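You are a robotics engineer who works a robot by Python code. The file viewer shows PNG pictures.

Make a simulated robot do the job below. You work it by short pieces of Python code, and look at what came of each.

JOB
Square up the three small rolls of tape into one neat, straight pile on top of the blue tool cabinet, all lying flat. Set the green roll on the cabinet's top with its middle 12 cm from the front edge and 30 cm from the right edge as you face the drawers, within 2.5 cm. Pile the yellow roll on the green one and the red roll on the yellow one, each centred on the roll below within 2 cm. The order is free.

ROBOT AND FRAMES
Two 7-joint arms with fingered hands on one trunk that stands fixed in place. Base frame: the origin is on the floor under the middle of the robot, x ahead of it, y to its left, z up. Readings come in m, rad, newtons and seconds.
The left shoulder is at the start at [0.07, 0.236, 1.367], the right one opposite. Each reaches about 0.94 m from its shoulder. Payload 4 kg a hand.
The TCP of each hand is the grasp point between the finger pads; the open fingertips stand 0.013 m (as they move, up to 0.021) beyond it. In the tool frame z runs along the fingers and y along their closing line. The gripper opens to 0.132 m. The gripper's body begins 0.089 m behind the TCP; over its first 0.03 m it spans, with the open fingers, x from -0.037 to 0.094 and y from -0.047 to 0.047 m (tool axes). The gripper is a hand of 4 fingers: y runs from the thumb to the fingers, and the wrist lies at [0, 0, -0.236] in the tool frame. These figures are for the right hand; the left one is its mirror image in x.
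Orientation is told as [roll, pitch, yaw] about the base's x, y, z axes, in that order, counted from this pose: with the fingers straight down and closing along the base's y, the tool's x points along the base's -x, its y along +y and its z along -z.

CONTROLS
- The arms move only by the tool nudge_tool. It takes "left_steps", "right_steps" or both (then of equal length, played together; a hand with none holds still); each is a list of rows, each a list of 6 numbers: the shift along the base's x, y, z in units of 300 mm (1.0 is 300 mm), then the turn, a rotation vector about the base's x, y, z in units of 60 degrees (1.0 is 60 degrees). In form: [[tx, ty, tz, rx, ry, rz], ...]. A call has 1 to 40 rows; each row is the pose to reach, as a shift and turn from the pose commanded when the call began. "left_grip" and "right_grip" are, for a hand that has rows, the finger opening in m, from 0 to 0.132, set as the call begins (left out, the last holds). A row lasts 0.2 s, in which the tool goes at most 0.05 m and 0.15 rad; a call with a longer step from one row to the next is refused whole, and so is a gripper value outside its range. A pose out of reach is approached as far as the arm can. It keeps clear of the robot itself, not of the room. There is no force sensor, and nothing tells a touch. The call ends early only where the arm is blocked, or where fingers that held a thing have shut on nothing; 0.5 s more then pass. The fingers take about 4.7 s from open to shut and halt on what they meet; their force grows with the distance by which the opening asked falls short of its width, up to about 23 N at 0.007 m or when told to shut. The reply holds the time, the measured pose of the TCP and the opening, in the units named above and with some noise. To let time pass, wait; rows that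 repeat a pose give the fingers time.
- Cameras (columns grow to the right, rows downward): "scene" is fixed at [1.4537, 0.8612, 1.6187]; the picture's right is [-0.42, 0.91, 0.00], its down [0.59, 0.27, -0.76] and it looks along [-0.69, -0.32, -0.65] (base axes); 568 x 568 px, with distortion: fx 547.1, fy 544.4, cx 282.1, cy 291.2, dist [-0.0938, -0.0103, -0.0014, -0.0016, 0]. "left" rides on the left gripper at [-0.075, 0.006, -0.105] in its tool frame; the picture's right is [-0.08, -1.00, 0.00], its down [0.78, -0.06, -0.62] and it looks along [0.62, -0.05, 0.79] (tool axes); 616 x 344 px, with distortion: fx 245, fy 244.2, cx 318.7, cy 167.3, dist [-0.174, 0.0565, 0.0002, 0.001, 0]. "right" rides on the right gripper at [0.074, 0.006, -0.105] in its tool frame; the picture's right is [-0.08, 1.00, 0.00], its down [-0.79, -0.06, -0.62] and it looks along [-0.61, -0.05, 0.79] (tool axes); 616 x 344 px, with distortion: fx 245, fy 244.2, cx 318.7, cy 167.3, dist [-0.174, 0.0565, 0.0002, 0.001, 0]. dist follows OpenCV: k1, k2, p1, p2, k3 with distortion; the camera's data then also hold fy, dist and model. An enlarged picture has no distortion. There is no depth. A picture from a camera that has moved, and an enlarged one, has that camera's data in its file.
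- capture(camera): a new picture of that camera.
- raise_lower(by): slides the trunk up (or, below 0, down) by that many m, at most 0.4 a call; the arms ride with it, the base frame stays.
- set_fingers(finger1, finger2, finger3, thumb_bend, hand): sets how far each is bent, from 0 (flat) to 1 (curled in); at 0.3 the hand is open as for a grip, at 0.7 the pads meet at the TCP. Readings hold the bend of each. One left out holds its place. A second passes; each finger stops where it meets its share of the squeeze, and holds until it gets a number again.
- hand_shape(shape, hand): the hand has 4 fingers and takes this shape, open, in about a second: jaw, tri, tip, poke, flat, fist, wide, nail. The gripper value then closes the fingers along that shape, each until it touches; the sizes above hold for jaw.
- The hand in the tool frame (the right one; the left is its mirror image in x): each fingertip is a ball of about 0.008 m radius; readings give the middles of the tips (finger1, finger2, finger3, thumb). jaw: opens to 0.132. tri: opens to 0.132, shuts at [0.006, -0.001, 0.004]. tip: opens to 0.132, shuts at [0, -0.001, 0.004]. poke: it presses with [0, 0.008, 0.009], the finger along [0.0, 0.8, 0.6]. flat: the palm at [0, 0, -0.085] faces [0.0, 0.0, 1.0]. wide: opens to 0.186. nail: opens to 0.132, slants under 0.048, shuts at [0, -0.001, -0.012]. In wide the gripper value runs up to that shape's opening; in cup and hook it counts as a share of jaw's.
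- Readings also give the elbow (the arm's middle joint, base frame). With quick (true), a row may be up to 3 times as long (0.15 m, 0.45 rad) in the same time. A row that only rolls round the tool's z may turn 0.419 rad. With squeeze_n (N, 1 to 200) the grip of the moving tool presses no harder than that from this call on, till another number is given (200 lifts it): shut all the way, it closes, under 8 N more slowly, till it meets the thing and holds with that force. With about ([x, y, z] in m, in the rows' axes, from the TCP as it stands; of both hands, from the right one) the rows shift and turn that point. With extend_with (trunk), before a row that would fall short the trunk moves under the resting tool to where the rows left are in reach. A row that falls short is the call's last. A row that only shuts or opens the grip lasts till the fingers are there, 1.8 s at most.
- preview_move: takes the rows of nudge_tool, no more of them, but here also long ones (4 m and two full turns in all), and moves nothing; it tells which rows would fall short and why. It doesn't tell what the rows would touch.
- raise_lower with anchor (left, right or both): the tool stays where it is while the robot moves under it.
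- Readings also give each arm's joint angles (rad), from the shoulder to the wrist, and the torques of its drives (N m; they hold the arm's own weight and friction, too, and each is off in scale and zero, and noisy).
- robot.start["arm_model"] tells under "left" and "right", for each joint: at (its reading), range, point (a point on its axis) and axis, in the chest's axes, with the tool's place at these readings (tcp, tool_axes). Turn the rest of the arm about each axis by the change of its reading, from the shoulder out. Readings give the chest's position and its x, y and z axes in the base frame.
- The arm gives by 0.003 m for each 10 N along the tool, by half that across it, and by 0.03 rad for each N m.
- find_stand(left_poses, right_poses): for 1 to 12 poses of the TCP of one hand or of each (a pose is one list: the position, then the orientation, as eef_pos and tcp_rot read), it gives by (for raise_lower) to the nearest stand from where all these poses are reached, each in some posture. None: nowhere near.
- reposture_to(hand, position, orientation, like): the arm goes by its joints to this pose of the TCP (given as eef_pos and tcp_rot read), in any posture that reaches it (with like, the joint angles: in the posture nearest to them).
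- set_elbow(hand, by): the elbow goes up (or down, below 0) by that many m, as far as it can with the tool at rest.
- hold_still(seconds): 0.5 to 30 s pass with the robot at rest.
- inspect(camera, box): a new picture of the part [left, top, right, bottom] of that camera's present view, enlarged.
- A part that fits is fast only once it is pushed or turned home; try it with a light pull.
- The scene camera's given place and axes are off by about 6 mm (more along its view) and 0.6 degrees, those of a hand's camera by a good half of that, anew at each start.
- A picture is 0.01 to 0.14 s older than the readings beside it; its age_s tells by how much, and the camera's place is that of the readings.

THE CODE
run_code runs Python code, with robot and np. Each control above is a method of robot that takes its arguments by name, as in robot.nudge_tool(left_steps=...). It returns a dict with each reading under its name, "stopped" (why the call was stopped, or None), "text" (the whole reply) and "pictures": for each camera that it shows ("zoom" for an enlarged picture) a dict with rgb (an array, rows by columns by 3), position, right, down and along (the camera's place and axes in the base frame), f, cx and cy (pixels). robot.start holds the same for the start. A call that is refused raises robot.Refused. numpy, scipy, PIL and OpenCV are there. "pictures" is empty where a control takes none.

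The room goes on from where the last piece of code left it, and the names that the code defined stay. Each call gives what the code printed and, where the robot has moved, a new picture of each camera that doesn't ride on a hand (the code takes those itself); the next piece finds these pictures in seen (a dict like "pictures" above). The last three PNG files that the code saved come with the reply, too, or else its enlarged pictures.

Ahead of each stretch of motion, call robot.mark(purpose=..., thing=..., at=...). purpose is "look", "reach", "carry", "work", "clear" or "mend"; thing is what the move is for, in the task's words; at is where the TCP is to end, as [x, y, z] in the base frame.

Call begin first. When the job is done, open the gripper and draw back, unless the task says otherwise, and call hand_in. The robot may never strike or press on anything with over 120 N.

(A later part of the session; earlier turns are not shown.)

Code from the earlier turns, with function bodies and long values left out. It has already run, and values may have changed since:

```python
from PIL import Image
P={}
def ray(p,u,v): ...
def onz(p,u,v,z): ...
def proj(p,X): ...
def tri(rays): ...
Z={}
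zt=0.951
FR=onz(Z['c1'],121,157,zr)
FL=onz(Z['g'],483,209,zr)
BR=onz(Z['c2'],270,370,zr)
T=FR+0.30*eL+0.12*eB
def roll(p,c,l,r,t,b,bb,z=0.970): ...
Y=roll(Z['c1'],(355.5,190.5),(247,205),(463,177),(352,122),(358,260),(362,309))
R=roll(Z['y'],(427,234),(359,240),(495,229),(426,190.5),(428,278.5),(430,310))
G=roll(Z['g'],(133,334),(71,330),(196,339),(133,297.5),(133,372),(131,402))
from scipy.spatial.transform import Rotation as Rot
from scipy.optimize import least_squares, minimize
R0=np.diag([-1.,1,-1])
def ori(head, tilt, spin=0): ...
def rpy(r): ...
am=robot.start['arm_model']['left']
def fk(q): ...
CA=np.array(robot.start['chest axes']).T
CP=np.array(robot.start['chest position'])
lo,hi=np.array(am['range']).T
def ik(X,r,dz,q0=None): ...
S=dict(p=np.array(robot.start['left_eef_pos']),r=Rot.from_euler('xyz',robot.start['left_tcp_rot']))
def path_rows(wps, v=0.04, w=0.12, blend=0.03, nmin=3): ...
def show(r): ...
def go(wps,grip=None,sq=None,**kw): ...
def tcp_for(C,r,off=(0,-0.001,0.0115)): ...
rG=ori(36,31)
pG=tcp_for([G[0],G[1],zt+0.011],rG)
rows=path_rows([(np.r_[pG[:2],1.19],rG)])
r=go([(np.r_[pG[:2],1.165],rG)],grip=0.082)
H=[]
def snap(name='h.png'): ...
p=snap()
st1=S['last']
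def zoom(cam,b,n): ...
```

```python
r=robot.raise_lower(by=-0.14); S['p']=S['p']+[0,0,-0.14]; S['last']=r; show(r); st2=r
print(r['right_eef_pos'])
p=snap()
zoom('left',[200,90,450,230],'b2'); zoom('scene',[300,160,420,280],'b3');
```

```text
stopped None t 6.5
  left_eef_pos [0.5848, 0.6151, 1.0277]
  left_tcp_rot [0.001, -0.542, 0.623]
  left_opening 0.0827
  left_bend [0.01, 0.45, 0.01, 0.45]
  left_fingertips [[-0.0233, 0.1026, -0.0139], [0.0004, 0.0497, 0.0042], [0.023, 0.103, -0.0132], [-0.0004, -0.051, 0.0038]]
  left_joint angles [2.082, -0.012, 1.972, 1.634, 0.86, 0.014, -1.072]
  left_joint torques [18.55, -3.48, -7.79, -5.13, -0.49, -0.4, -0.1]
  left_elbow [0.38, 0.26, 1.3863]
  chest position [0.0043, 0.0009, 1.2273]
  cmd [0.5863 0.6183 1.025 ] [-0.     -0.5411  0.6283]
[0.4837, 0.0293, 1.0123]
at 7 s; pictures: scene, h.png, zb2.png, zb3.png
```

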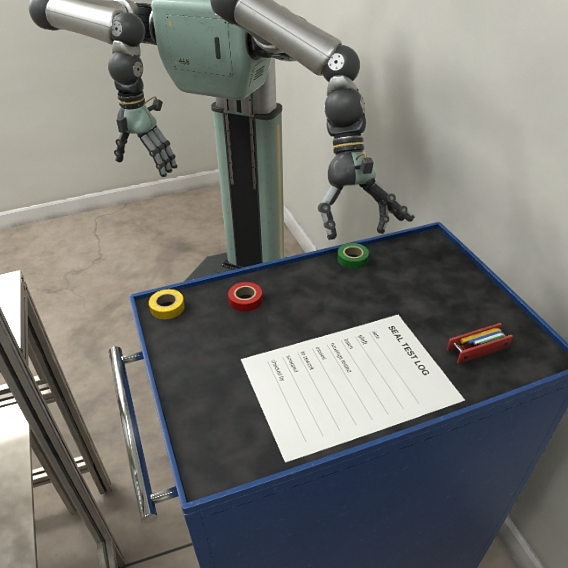

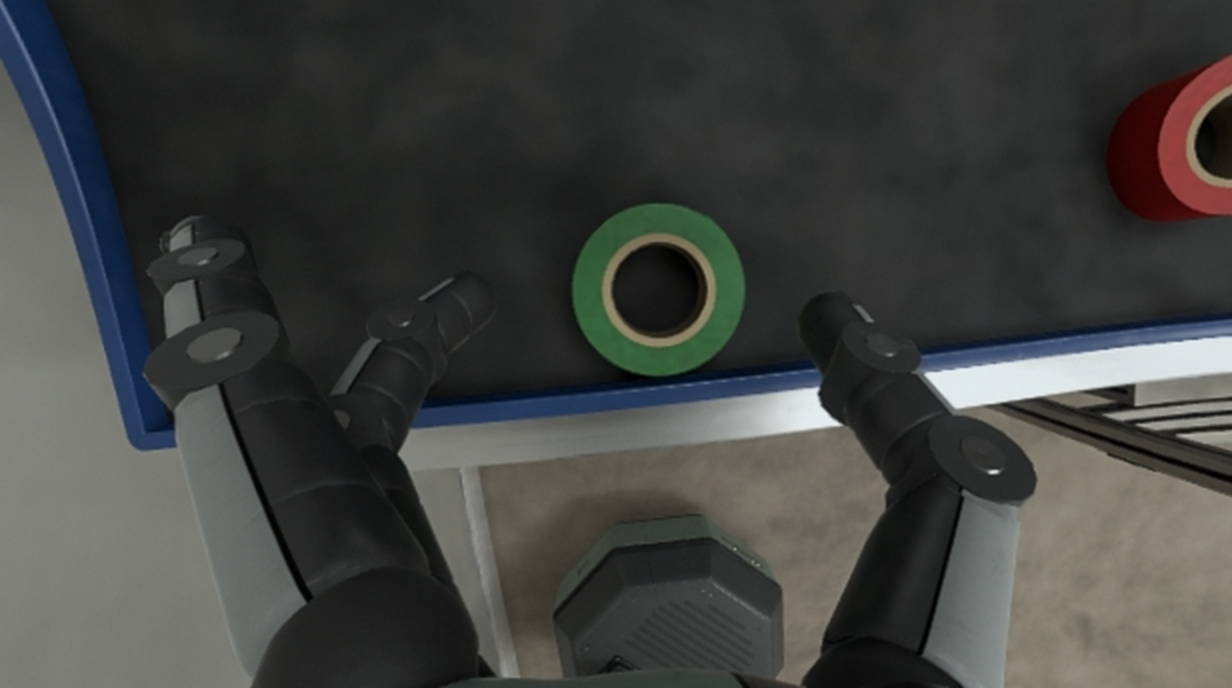

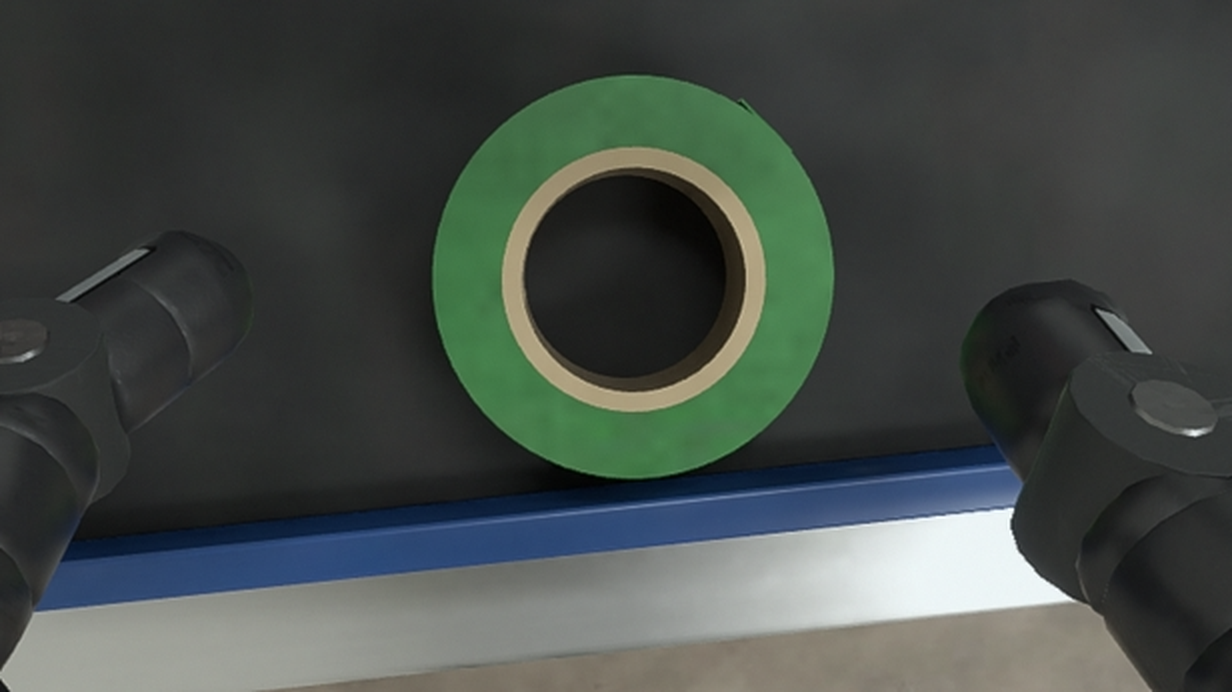

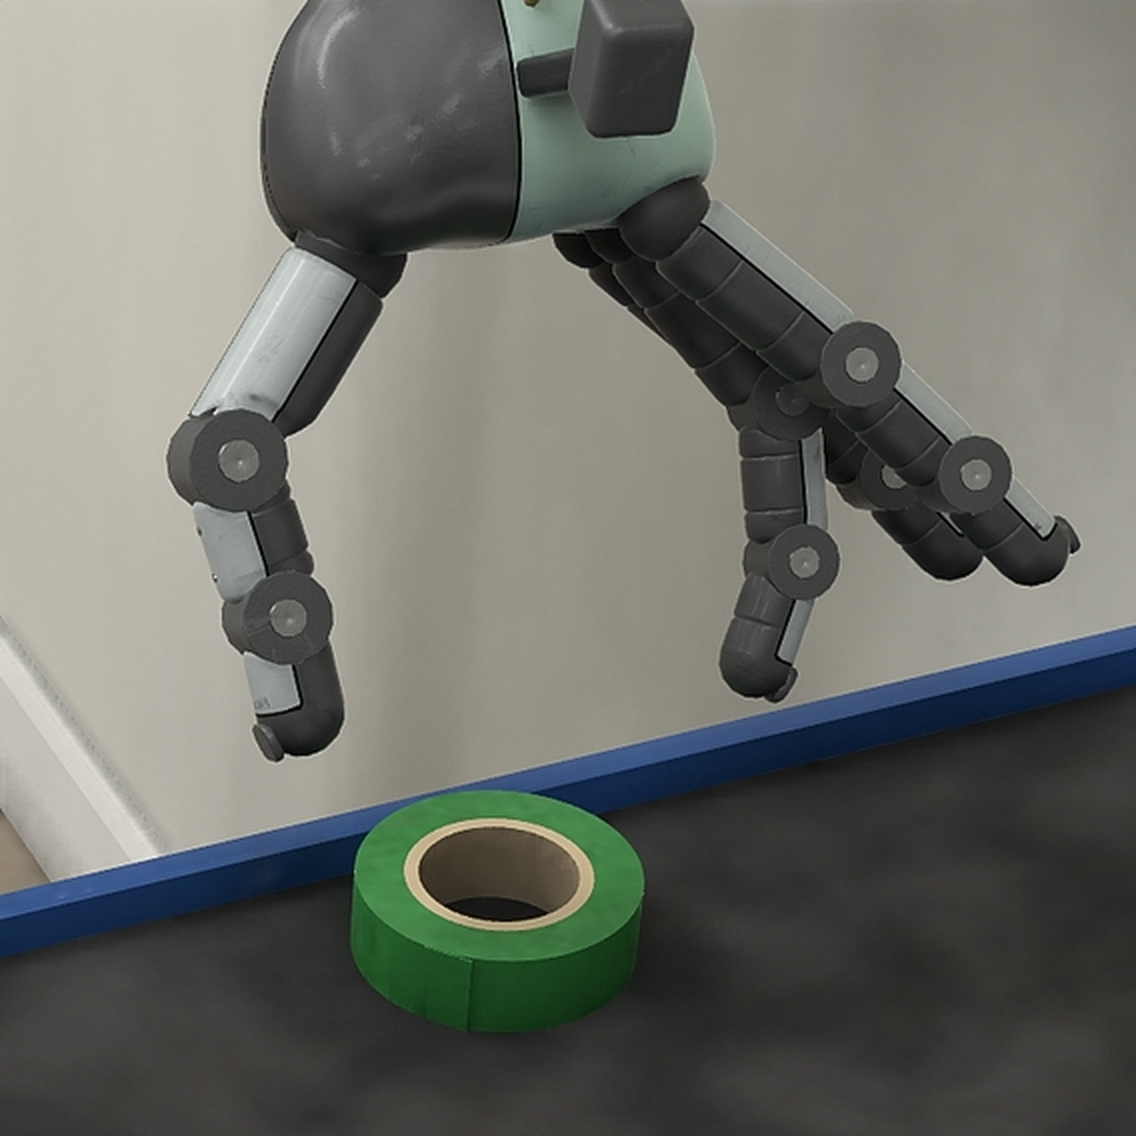

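```python
def tips(st,side='left'):
    Rm=Rot.from_euler('xyz',st[side+'_tcp_rot']).as_matrix()@R0
    return np.array(st[side+'_eef_pos'])+np.array(st[side+'_fingertips'])@Rm.T
def h2(u,v): return (u/2-0.25,v/2-0.25)
t1,t2=tips(st1),tips(st2)
OBS=[ # cam, picture, pixel, point, sigma(m at the point)
('s',Z['y'],(427,234),'R',.0005),('s',Z['c1'],(355.5,190.5),'Y',.0005),('s',Z['g'],(133,334),'G',.0005),('s',Z['b3'],h2(499,873),'G',.0005),
('s',Z['c1'],(151,165),'FRi',.0007),('s',Z['g'],(478,220),'FLi',.0007),('s',Z['g'],(476,235),'FLb',.001),('s',Z['c2'],(300,326),'BRi',.0007),
('s',Z['y'],(409.5,503),'P1',.0005),('s',P['scene'],(398.5,314.5),'P2',.0012),('s',P['scene'],(464.5,400),'P3',.0012),('s',P['scene'],(285.5,461.5),'P4',.0012),
('r',Z['rr'],(401.5,137.5),'R',.002),('r',Z['rr'],(369.5,207.5),'P1',.002),('r',Z['rr'],(433,273.5),'P4',.003),
('l',Z['a1'],h2(302,268.5),'R',.001),('l',Z['a1'],h2(950,363),'Y',.001),('l',Z['a1'],h2(1124,549),'FRi',.001),('l',Z['a1'],h2(1064,544),'FRb',.001),
('l',Z['a2'],h2(715,313),'G',.0008),('l',Z['a2'],h2(80,483),'FLi',.001),('l',H[0],h2(611,23),'P2',.0012),('l',H[0],h2(1012,9),'P1',.0015),
('l',Z['b2'],h2(634,279),'G',.0006),('l',H[1],h2(144,433),'FLi',.0015),
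('l',Z['b2'],h2(188,293),t2[1],.001),('l',Z['b2'],h2(1040,358),t2[3],.001),
('s',Z['a3'],h2(727,773),t1[1],.001),('s',Z['a3'],h2(243,820),t1[3],.001),('s',Z['a3'],h2(1025,642),t1[0],.001),('s',Z['a3'],h2(932,663),t1[2],.001),
('s',Z['b3'],h2(755,662),t2[1],.001),('s',Z['b3'],h2(301,712),t2[3],.001),('s',Z['b3'],h2(1033,549),t2[0],.001),('s',Z['b3'],h2(948,544),t2[2],.001)]
names=['G','R','Y','FR','FL','BR','P1','P2','P3','P4']
def corr(p,e):
    M=np.array([p['right'],p['down'],p['along']]).T
    M2=M@Rot.from_rotvec(e[3:]).as_matrix(); q=dict(p)
    q['position']=np.array(p['position'])+M@e[:3]; q['right'],q['down'],q['along']=M2.T; return q
def unpack(x):
    E=dict(s=x[0:6],l=x[6:12],r=x[12:18]); z,rim=x[18:20]; pts={}
    for i,n in enumerate(names):
        xy=x[20+2*i:22+2*i]
        if n in 'GRY': pts[n]=np.r_[xy,z+0.019]
        elif n[0]=='P': pts[n]=np.r_[xy,z+0.0003]
        else: pts[n+'i']=np.r_[xy,z+rim]; pts[n+'b']=np.r_[xy,z]
    return E,pts
def res(x,verbose=False):
    E,pts=unpack(x); out=[]
    for c,p,uv,X,sg in OBS:
        q=corr(p,E[c]); o,d=ray(q,*uv); Xp=pts[X] if isinstance(X,str) else X
        e=np.cross(Xp-o,d); out+=list(e/sg)
        if verbose: print(c,X if isinstance(X,str) else 'tip',round(np.linalg.norm(e)*1000,1),end='; ')
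    out+=list(E['s']/np.r_[.004,.004,.008,[.007]*3])+list(E['l']/np.r_[.0025,.0025,.004,[.004]*3])+list(E['r']/np.r_[.0025,.0025,.004,[.005]*3])
    a=pts['FLi']-pts['FRi']; b=pts['BRi']-pts['FRi']; out.append(a@b/np.linalg.norm(a)/0.001)
    return np.array(out)
x0=np.r_[np.zeros(18),0.951,0.01,G[:2],R[:2],Y[:2],FR[:2],FL[:2],BR[:2],.926,.543,.712,.751,.86,.898,1.07,.69]
sol=least_squares(res,x0,x_scale=0.001); res(sol.x,True); E,pts=unpack(sol.x)
print(); print(E,sol.x[18:20],np.sqrt(np.diag(np.linalg.inv(sol.jac.T@sol.jac)))[18:26]); print(pts)
print('paper',[np.linalg.norm(pts['P%d'%a]-pts['P%d'%b]) for a,b in [(1,2),(2,3),(3,4),(4,1)]])
zt=sol.x[18]; G,R,Y=pts['G'],pts['R'],pts['Y']
eL=pts['FLi']-pts['FRi']; print(np.linalg.norm(eL),np.linalg.norm(pts['BRi']-pts['FRi'])); eL/=np.linalg.norm(eL); eB=np.array([eL[1],-eL[0],0])
q=corr(Z['b2'],E['l']); print('diam',np.linalg.norm(onz(q,*h2(432,279),G[2])-onz(q,*h2(834,279),G[2])))
print('rim w',(onz(q,*h2(640,504),zt+sol.x[19])-onz(q,*h2(640,548),zt+sol.x[19]))@eB)
FR=pts['FRb']-0.007*(eL+eB); T=FR+0.3*eL+0.12*eB; print('T',T,eL,eB)
for X in (G,R,Y): print((X-FR)@eL,(X-FR)@eB)
```

```text
s R 0.3; s Y 0.2; s G 0.1; s G 0.3; s FRi 0.5; s FLi 0.1; s FLb 0.5; s BRi 0.4; s P1 0.0; s P2 0.4; s P3 0.0; s P4 0.1; r R 1.3; r P1 0.3; r P4 0.6; l R 0.6; l Y 0.8; l FRi 0.5; l FRb 0.8; l G 0.6; l FLi 0.9; l P2 0.4; l P1 0.4; l G 0.7; l FLi 0.3; l tip 1.0; l tip 1.1; s tip 0.6; s tip 0.8; s tip 0.5; s tip 0.9; s tip 0.9; s tip 0.7; s tip 0.8; s tip 0.8; 
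{'s': array([ 0.001 , -0.0037, -0.0103,  0.0051, -0.0083,  0.012 ]), 'l': array([-0.0028, -0.0006,  0.0002,  0.005 , -0.0051, -0.    ]), 'r': array([-0.0002,  0.0017, -0.0002, -0.003 ,  0.0003,  0.0027])} [0.9598 0.0098] [0.001  0.0007 0.0008 0.0005 0.0012 0.0011 0.0015 0.0015]
{'G': array([0.5927, 0.6143, 0.9788]), 'R': array([0.7931, 0.4736, 0.9788]), 'Y': array([0.8701, 0.3512, 0.9788]), 'FRi': array([0.8771, 0.2808, 0.9696]), 'FRb': array([0.8771, 0.2808, 0.9598]), 'FLi': array([0.4051, 0.7483, 0.9696]), 'FLb': array([0.4051, 0.7483, 0.9598]), 'BRi': array([1.1904, 0.5959, 0.9696]), 'BRb': array([1.1904, 0.5959, 0.9598]), 'P1': array([0.9286, 0.5353, 0.9601]), 'P2': array([0.7168, 0.745 , 0.9601]), 'P3': array([0.8669, 0.8921, 0.9601]), 'P4': array([1.0761, 0.6835, 0.9601])}
paper [np.float64(0.2980295771108032), np.float64(0.21014847876162274), np.float64(0.29545689541696407), np.float64(0.2091518656656732)]
0.664378178304178 0.4443752067960848
diam 0.06263026807625637
rim w 0.007532802084282316
T [0.7485 0.5673 0.9598] [-0.7105  0.7037  0.    ] [0.7037 0.7105 0.    ]
0.4437582836155776 0.04377736964524059
0.20238187587218198 0.08494164142532282
0.0615235249632331 0.05210582097449405
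at 7 s; pictures: none, as the robot has not moved
```

```python
def meas(n=5):
    rs=[robot.capture(camera='left') for _ in range(n)]
    if 'left_eef_pos' not in rs[0]: rs=[S['last']]
    return np.mean([r['left_eef_pos'] for r in rs],0), Rot.from_euler('xyz',np.mean([r['left_tcp_rot'] for r in rs],0))
def rebase():
    S['p'],S['r']=meas(); print('at',S['p'],S['r'].as_euler('xyz'))
OFF=(0,0,0.004); HG=0.012
rebase()
pG=tcp_for([G[0],G[1],zt+HG],rG,OFF)
robot.mark(purpose='reach',thing='green roll of tape',at=pG.tolist())
r=go([(pG,rG)],v=0.018)
print(tips(r)-[0,0,zt])
p=snap(); zoom('scene',[305,195,425,285],'b4');
```

```text
at [0.5848 0.6151 1.0277] [ 0.001 -0.542  0.623]
stopped None t 8.5
  left_eef_pos [0.5919, 0.6141, 0.9746]
  left_tcp_rot [0.003, -0.54, 0.631]
  left_opening 0.0821
  left_bend [0.01, 0.45, 0.01, 0.45]
  left_fingertips [[-0.0233, 0.1026, -0.0139], [0.0004, 0.0497, 0.0042], [0.023, 0.103, -0.0132], [-0.0004, -0.051, 0.0038]]
  left_joint angles [1.981, 0.0, 2.025, 1.609, 0.806, -0.066, -1.026]
  left_joint torques [18.47, -2.37, -7.35, -3.99, -0.16, -0.14, -0.17]
  left_elbow [0.3954, 0.2637, 1.354]
  chest position [0.0043, 0.0006, 1.2273]
  cmd [0.591  0.6131 0.9752] [-0.     -0.5411  0.6283]
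[[0.5416 0.7044 0.039 ]
 [0.564  0.6553 0.0111]
 [0.5096 0.6815 0.0146]
 [0.6239 0.5743 0.0116]]
at 9 s; pictures: scene, h.png, zb4.png
```

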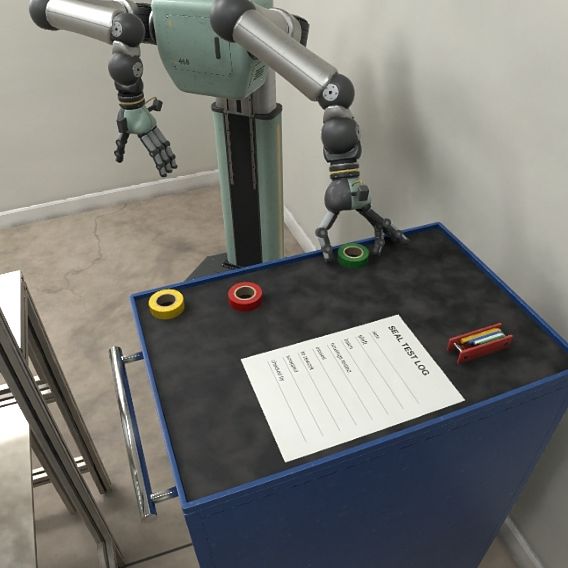

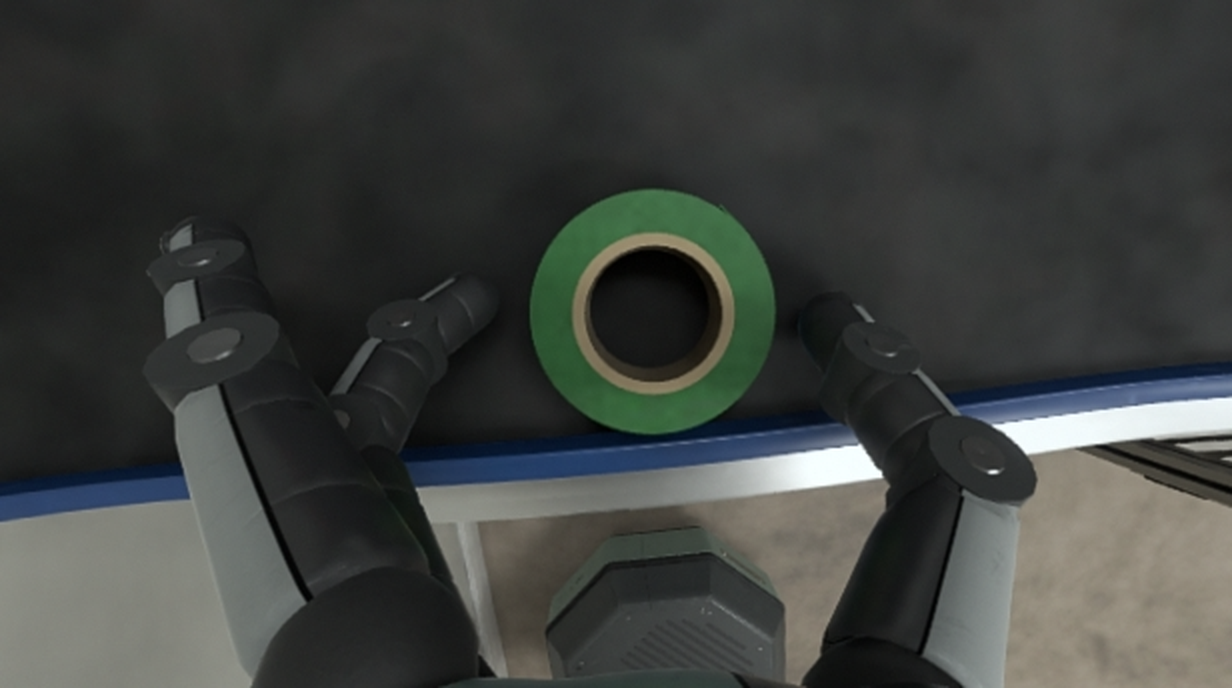

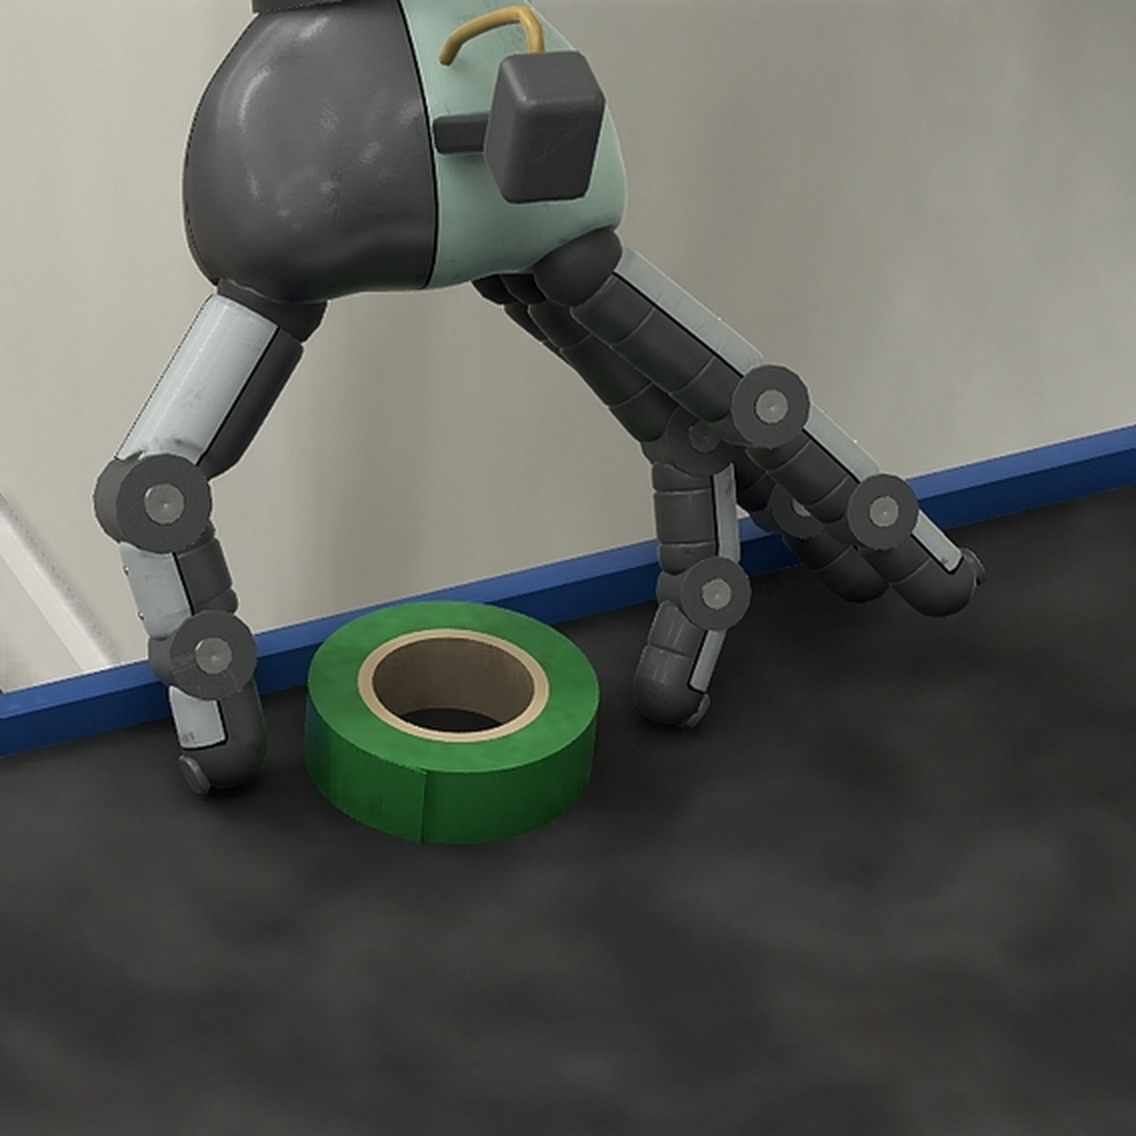

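```python
def grip(w,sq=None):
    a=dict(left_steps=[[0]*6],left_grip=w)
    if sq: a['squeeze_n']=sq
    r=robot.nudge_tool(**a); S['last']=r; show(r); return r
r=grip(0.0,10); print(tips(r)-[0,0,zt])
p=snap(); zoom('scene',[305,195,425,285],'b4');
```

```text
stopped None t 11.0
  left_eef_pos [0.5922, 0.6142, 0.9748]
  left_tcp_rot [-0.002, -0.54, 0.633]
  left_opening 0.0564
  left_bend [0.12, 0.54, 0.1, 0.52]
  left_fingertips [[-0.0229, 0.092, -0.0033], [0.0008, 0.0338, 0.0044], [0.0221, 0.0926, -0.0041], [0.0001, -0.0394, 0.0029]]
  left_joint angles [1.983, 0.003, 2.025, 1.609, 0.808, -0.068, -1.026]
  left_joint torques [17.53, -3.22, -7.38, -3.63, -0.23, 0.02, -0.06]
  left_elbow [0.3947, 0.2656, 1.3539]
  chest position [0.0044, 0.0006, 1.2273]
  cmd [0.591  0.6131 0.9752] [-0.     -0.5411  0.6283]
[[0.5523 0.6991 0.0295]
 [0.5735 0.6424 0.0108]
 [0.5205 0.6765 0.007 ]
 [0.6166 0.5832 0.0125]]
at 11 s; pictures: scene, h.png, zb4.png
```

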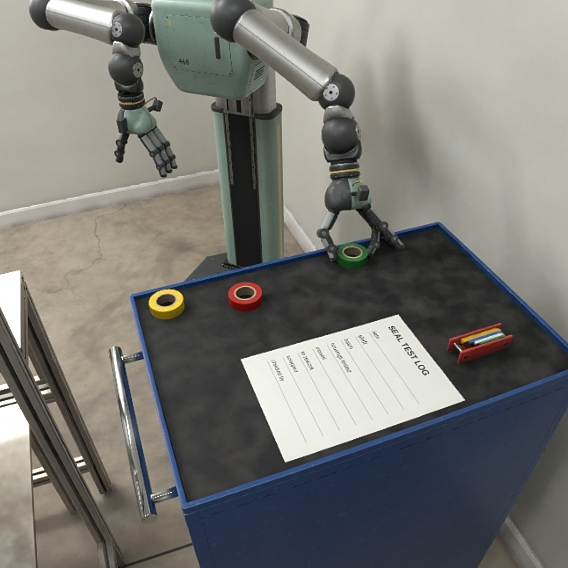

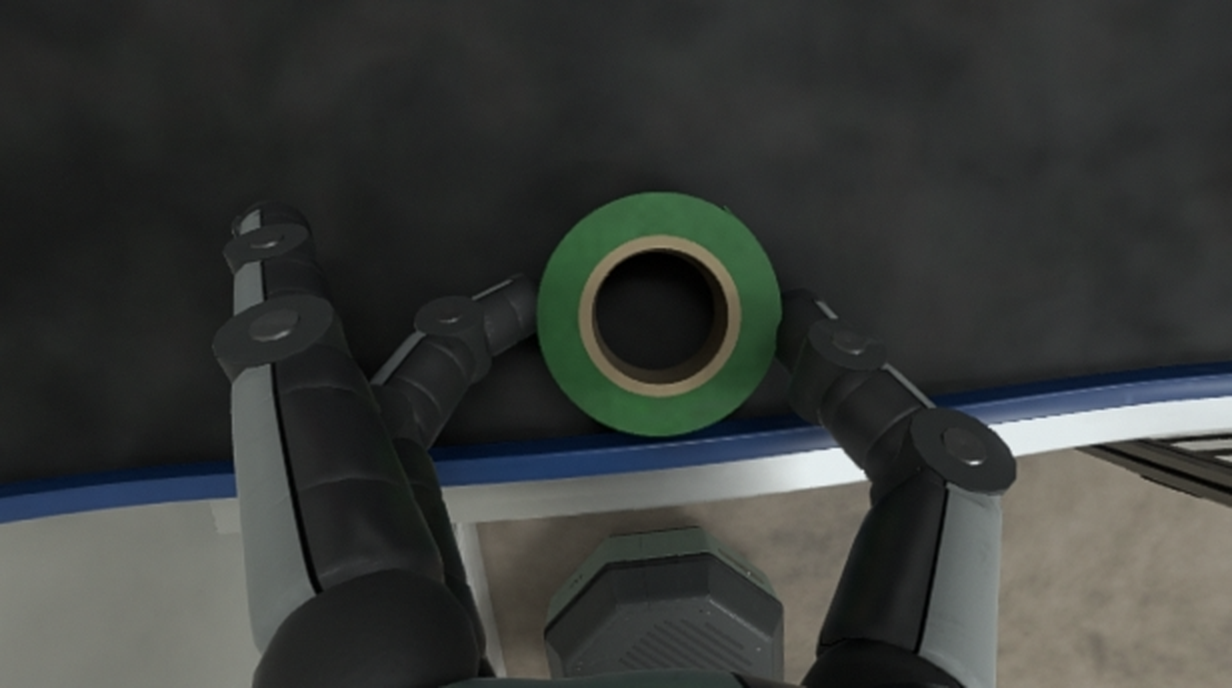

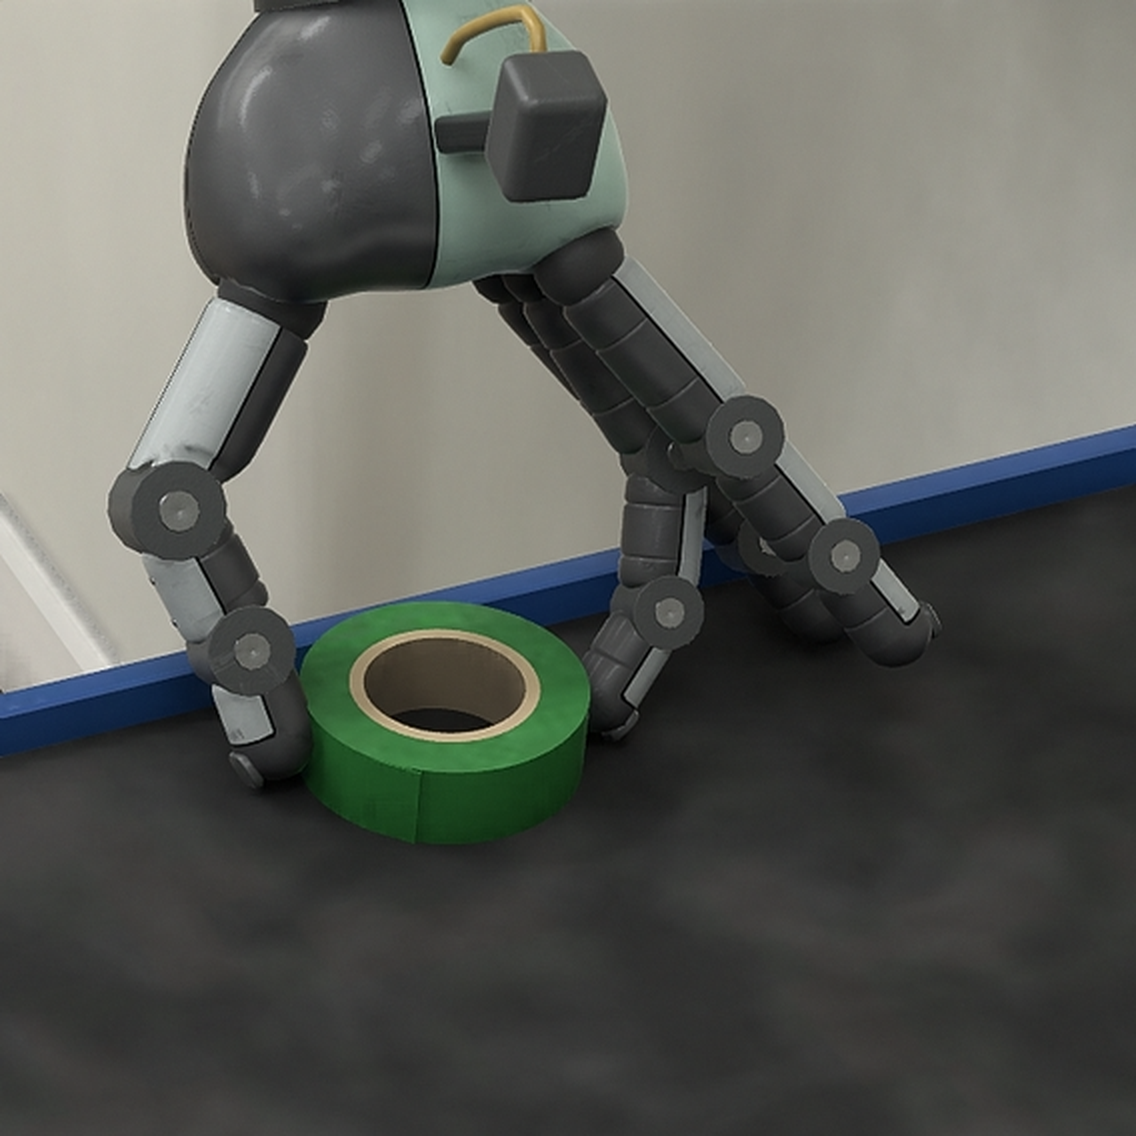

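```python
def pose(st): return np.array(st['left_eef_pos']),Rot.from_euler('xyz',st['left_tcp_rot'])
def in_tool(X,st):
    p,r=pose(st); return (r.as_matrix()@R0).T@(X-p)
Gc=onz(corr(H[-1],E['l']),*h2(660,315),zt+0.019); offG=in_tool(Gc,S['last']); print(Gc,offG)
rebase()
rT=ori(34,31)
pT=tcp_for([T[0],T[1],zt+0.019],rT,offG)
up=np.array([0,0,1.])
wps=[(S['p']+0.045*up,S['r']),(pT+0.045*up,rT),(pT+0.010*up,rT)]
pv=robot.preview_move(left_steps=path_rows(wps,v=0.028,blend=0.025))['text']; print(pv)
if pv.startswith('every row'):
    robot.mark(purpose='carry',thing='green roll of tape',at=pT.tolist())
    r=go(wps,v=0.028,blend=0.025); print(tips(r)-[0,0,zt])
    p=snap(); zoom('scene',[220,230,360,330],'b4');
```

```text
[0.5938 0.613  0.9788] [-0.0025 -0.002  -0.0031]
at [0.5922 0.6142 0.9748] [-0.002 -0.54   0.633]
every row is in reach
left fingertips at the last pose, as now bent (base frame): [[0.709, 0.656, 0.998], [0.729, 0.599, 0.98], [0.675, 0.634, 0.976], [0.769, 0.537, 0.981]]
stopped None t 13.9
  left_eef_pos [0.7459, 0.5706, 0.9833]
  left_tcp_rot [0.0, -0.543, 0.595]
  left_opening 0.056
  left_bend [0.17, 0.54, 0.24, 0.52]
  left_fingertips [[-0.0225, 0.0868, -0.0002], [0.0008, 0.0338, 0.0044], [0.023, 0.0804, 0.0029], [-0.0001, -0.039, 0.0031]]
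  left_joint angles [1.876, 0.063, 2.138, 1.037, 0.726, 0.232, -0.712]
  left_joint torques [24.21, -2.98, -7.08, -5.09, -0.7, -0.33, -0.16]
  left_elbow [0.4033, 0.2852, 1.3146]
  chest position [0.0042, 0.0021, 1.2275]
  cmd [0.7469 0.5686 0.9848] [ 0.     -0.5411  0.5934]
[[0.7131 0.6532 0.0353]
 [0.7283 0.5995 0.0193]
 [0.6858 0.627  0.0092]
 [0.7692 0.5392 0.0209]]
at 14 s; pictures: scene, h.png, zb4.png
```

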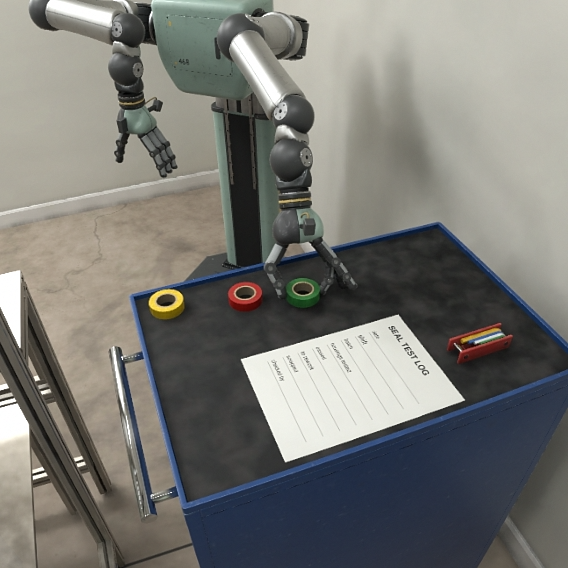

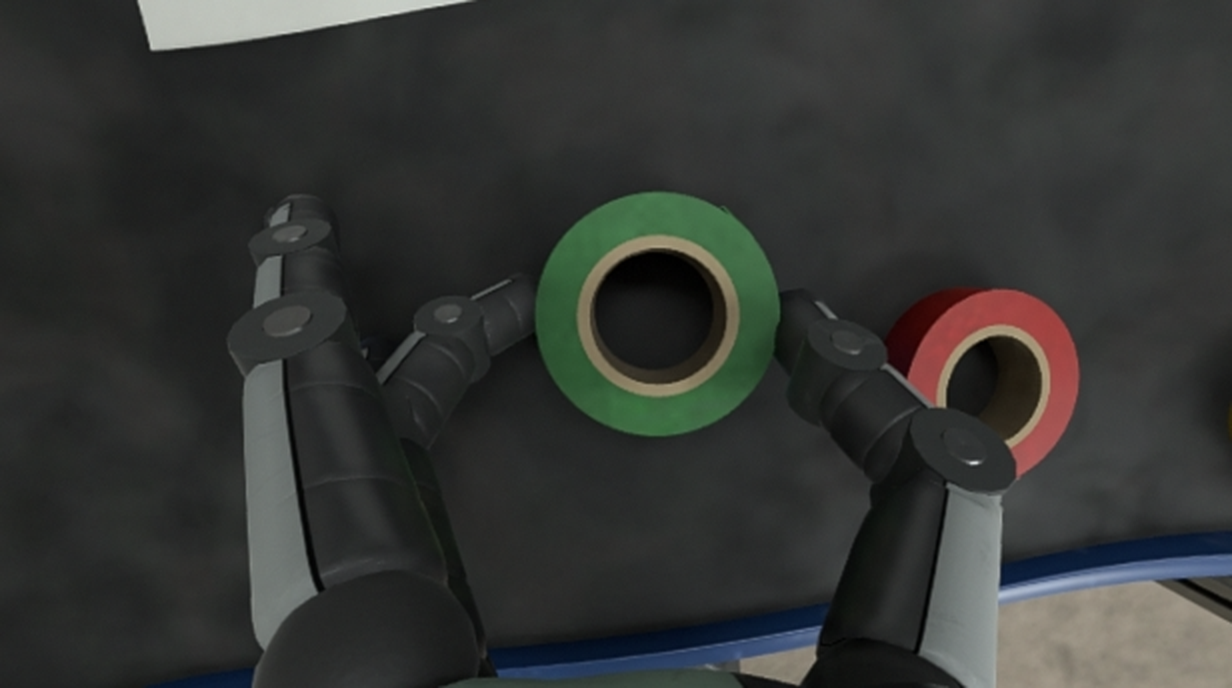

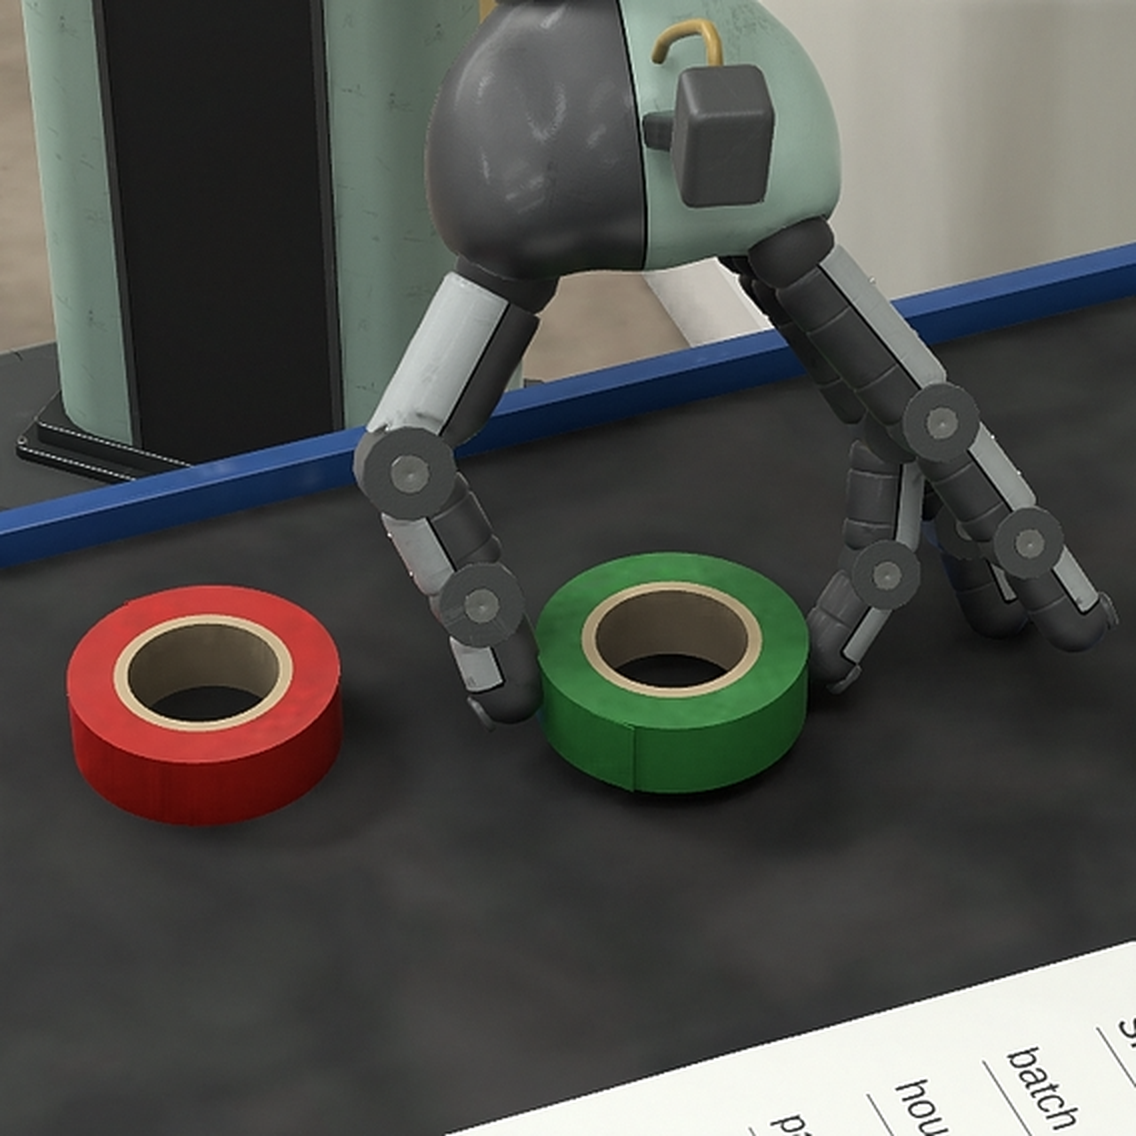

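```python
r=robot.set_fingers(finger1=0.0,finger3=0.0,hand='left'); S['last']=r; show(r); print(tips(r)-[0,0,zt])
p=snap(); zoom('scene',[220,230,360,330],'b4');
```

```text
stopped None t 14.8
  left_eef_pos [0.7458, 0.5704, 0.9821]
  left_tcp_rot [0.0, -0.543, 0.595]
  left_opening 0.1243
  left_bend [0.07, 0.54, 0.09, 0.52]
  left_fingertips [[-0.0228, 0.0967, -0.0081], [0.0008, 0.0338, 0.0044], [0.023, 0.0939, -0.0049], [-0.0001, -0.039, 0.0031]]
  left_joint angles [1.878, 0.061, 2.138, 1.04, 0.726, 0.23, -0.712]
  left_joint torques [23.98, -2.16, -6.97, -5.35, -0.76, -0.23, -0.14]
  left_elbow [0.4049, 0.2838, 1.3187]
  chest position [0.0042, 0.0019, 1.2274]
  cmd [0.7469 0.5686 0.9848] [ 0.     -0.5411  0.5934]
[[0.7043 0.6591 0.041 ]
 [0.7282 0.5993 0.0181]
 [0.6748 0.6357 0.0146]
 [0.7691 0.539  0.0197]]
at 15 s; pictures: scene, h.png, zb4.png
```

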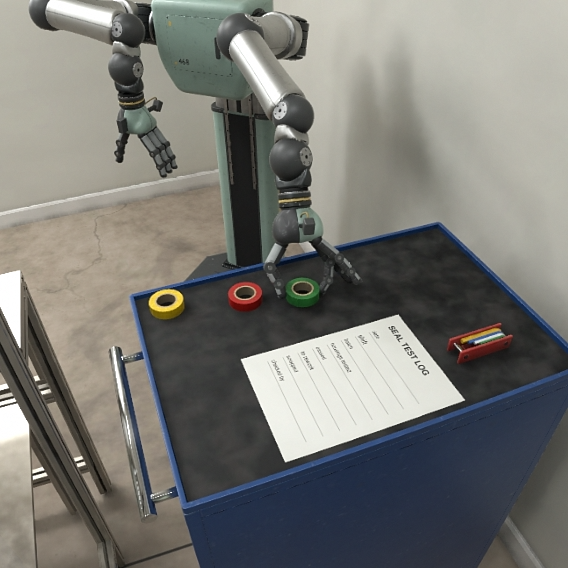

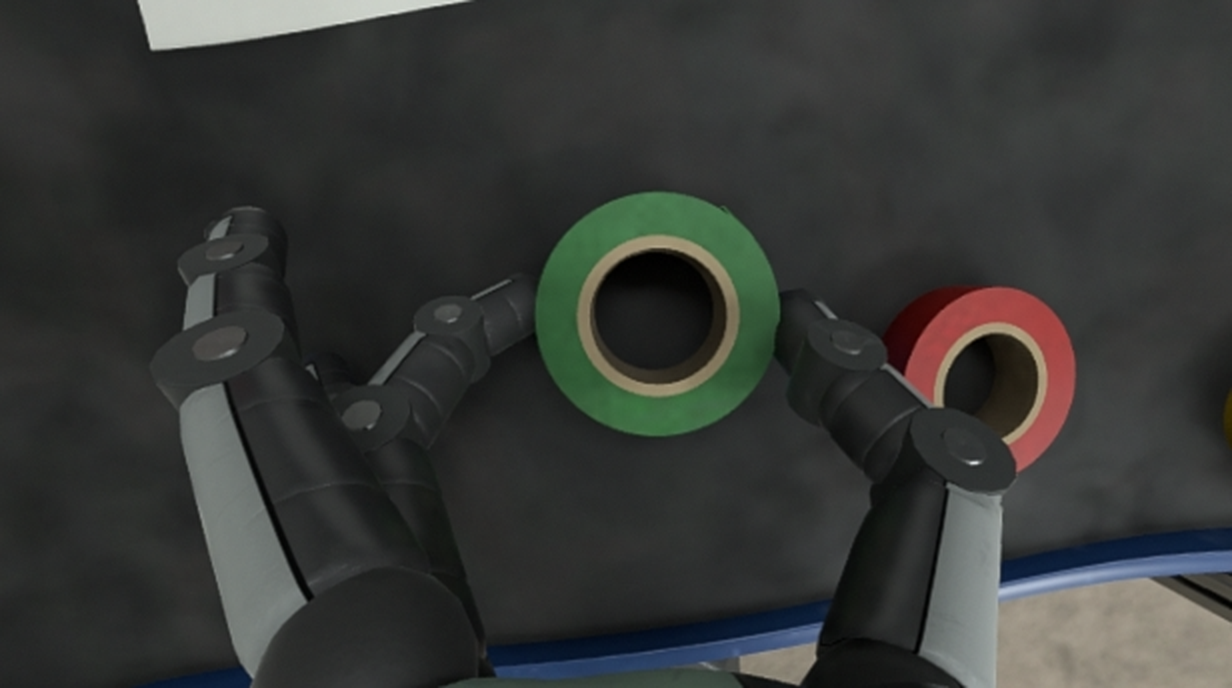

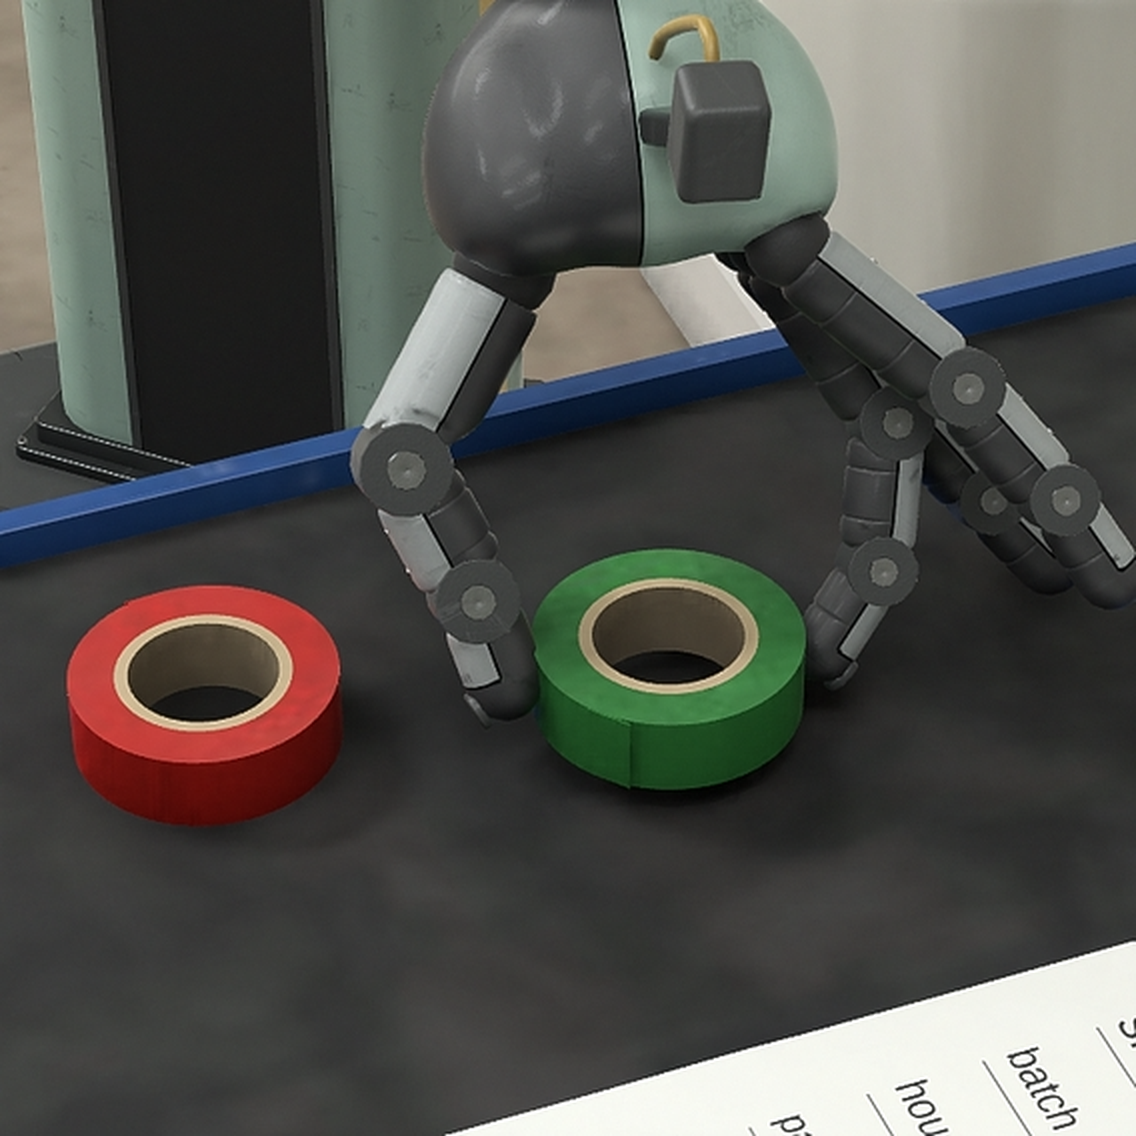

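```python
S['p']=np.array([0.7458,0.5700,0.9830])
r=go([(pT,rT)],v=0.01,nmin=2); print(tips(r)-[0,0,zt])
robot.mark(purpose='clear',thing='green roll of tape',at=pT.tolist())
r=grip(0.078); print(tips(r)-[0,0,zt], r['left_shape'])
p=snap(); zoom('scene',[220,230,360,330],'b4');
```

```text
stopped None t 15.5
  left_eef_pos [0.747, 0.5691, 0.9755]
  left_tcp_rot [0.0, -0.544, 0.593]
  left_opening 0.1264
  left_bend [0.05, 0.54, 0.1, 0.52]
  left_fingertips [[-0.0236, 0.0994, -0.0103], [0.0008, 0.0338, 0.0044], [0.0221, 0.0936, -0.004], [-0.0001, -0.039, 0.0031]]
  left_joint angles [1.864, 0.061, 2.142, 1.033, 0.719, 0.223, -0.707]
  left_joint torques [23.7, -2.35, -6.89, -4.71, -0.69, -0.2, -0.12]
  left_elbow [0.4065, 0.2827, 1.3081]
  chest position [0.0043, 0.002, 1.2275]
  cmd [0.7469 0.5686 0.9748] [ 0.     -0.5411  0.5934]
[[0.7038 0.6598 0.0367]
 [0.7294 0.598  0.0115]
 [0.6773 0.635  0.0077]
 [0.7702 0.5377 0.0131]]
stopped None t 17.2
  left_eef_pos [0.7468, 0.569, 0.9754]
  left_tcp_rot [-0.001, -0.541, 0.593]
  left_opening 0.077
  left_bend [0.03, 0.47, 0.0, 0.47]
  left_fingertips [[-0.0226, 0.1017, -0.0117], [-0.0007, 0.046, 0.0049], [0.0228, 0.102, -0.0116], [-0.0003, -0.0476, 0.0044]]
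  left_joint angles [1.864, 0.061, 2.142, 1.035, 0.719, 0.223, -0.707]
  left_joint torques [23.86, -2.14, -6.87, -5.21, -0.7, -0.15, -0.14]
  left_elbow [0.4065, 0.2827, 1.3081]
  chest position [0.0041, 0.0019, 1.2275]
  cmd [0.7469 0.5686 0.9748] [ 0.     -0.5411  0.5934]
[[0.7011 0.6608 0.0372]
 [0.7237 0.6089 0.0117]
 [0.6687 0.6394 0.0137]
 [0.7755 0.5309 0.012 ]] tip
at 17 s; pictures: scene, h.png, zb4.png
```

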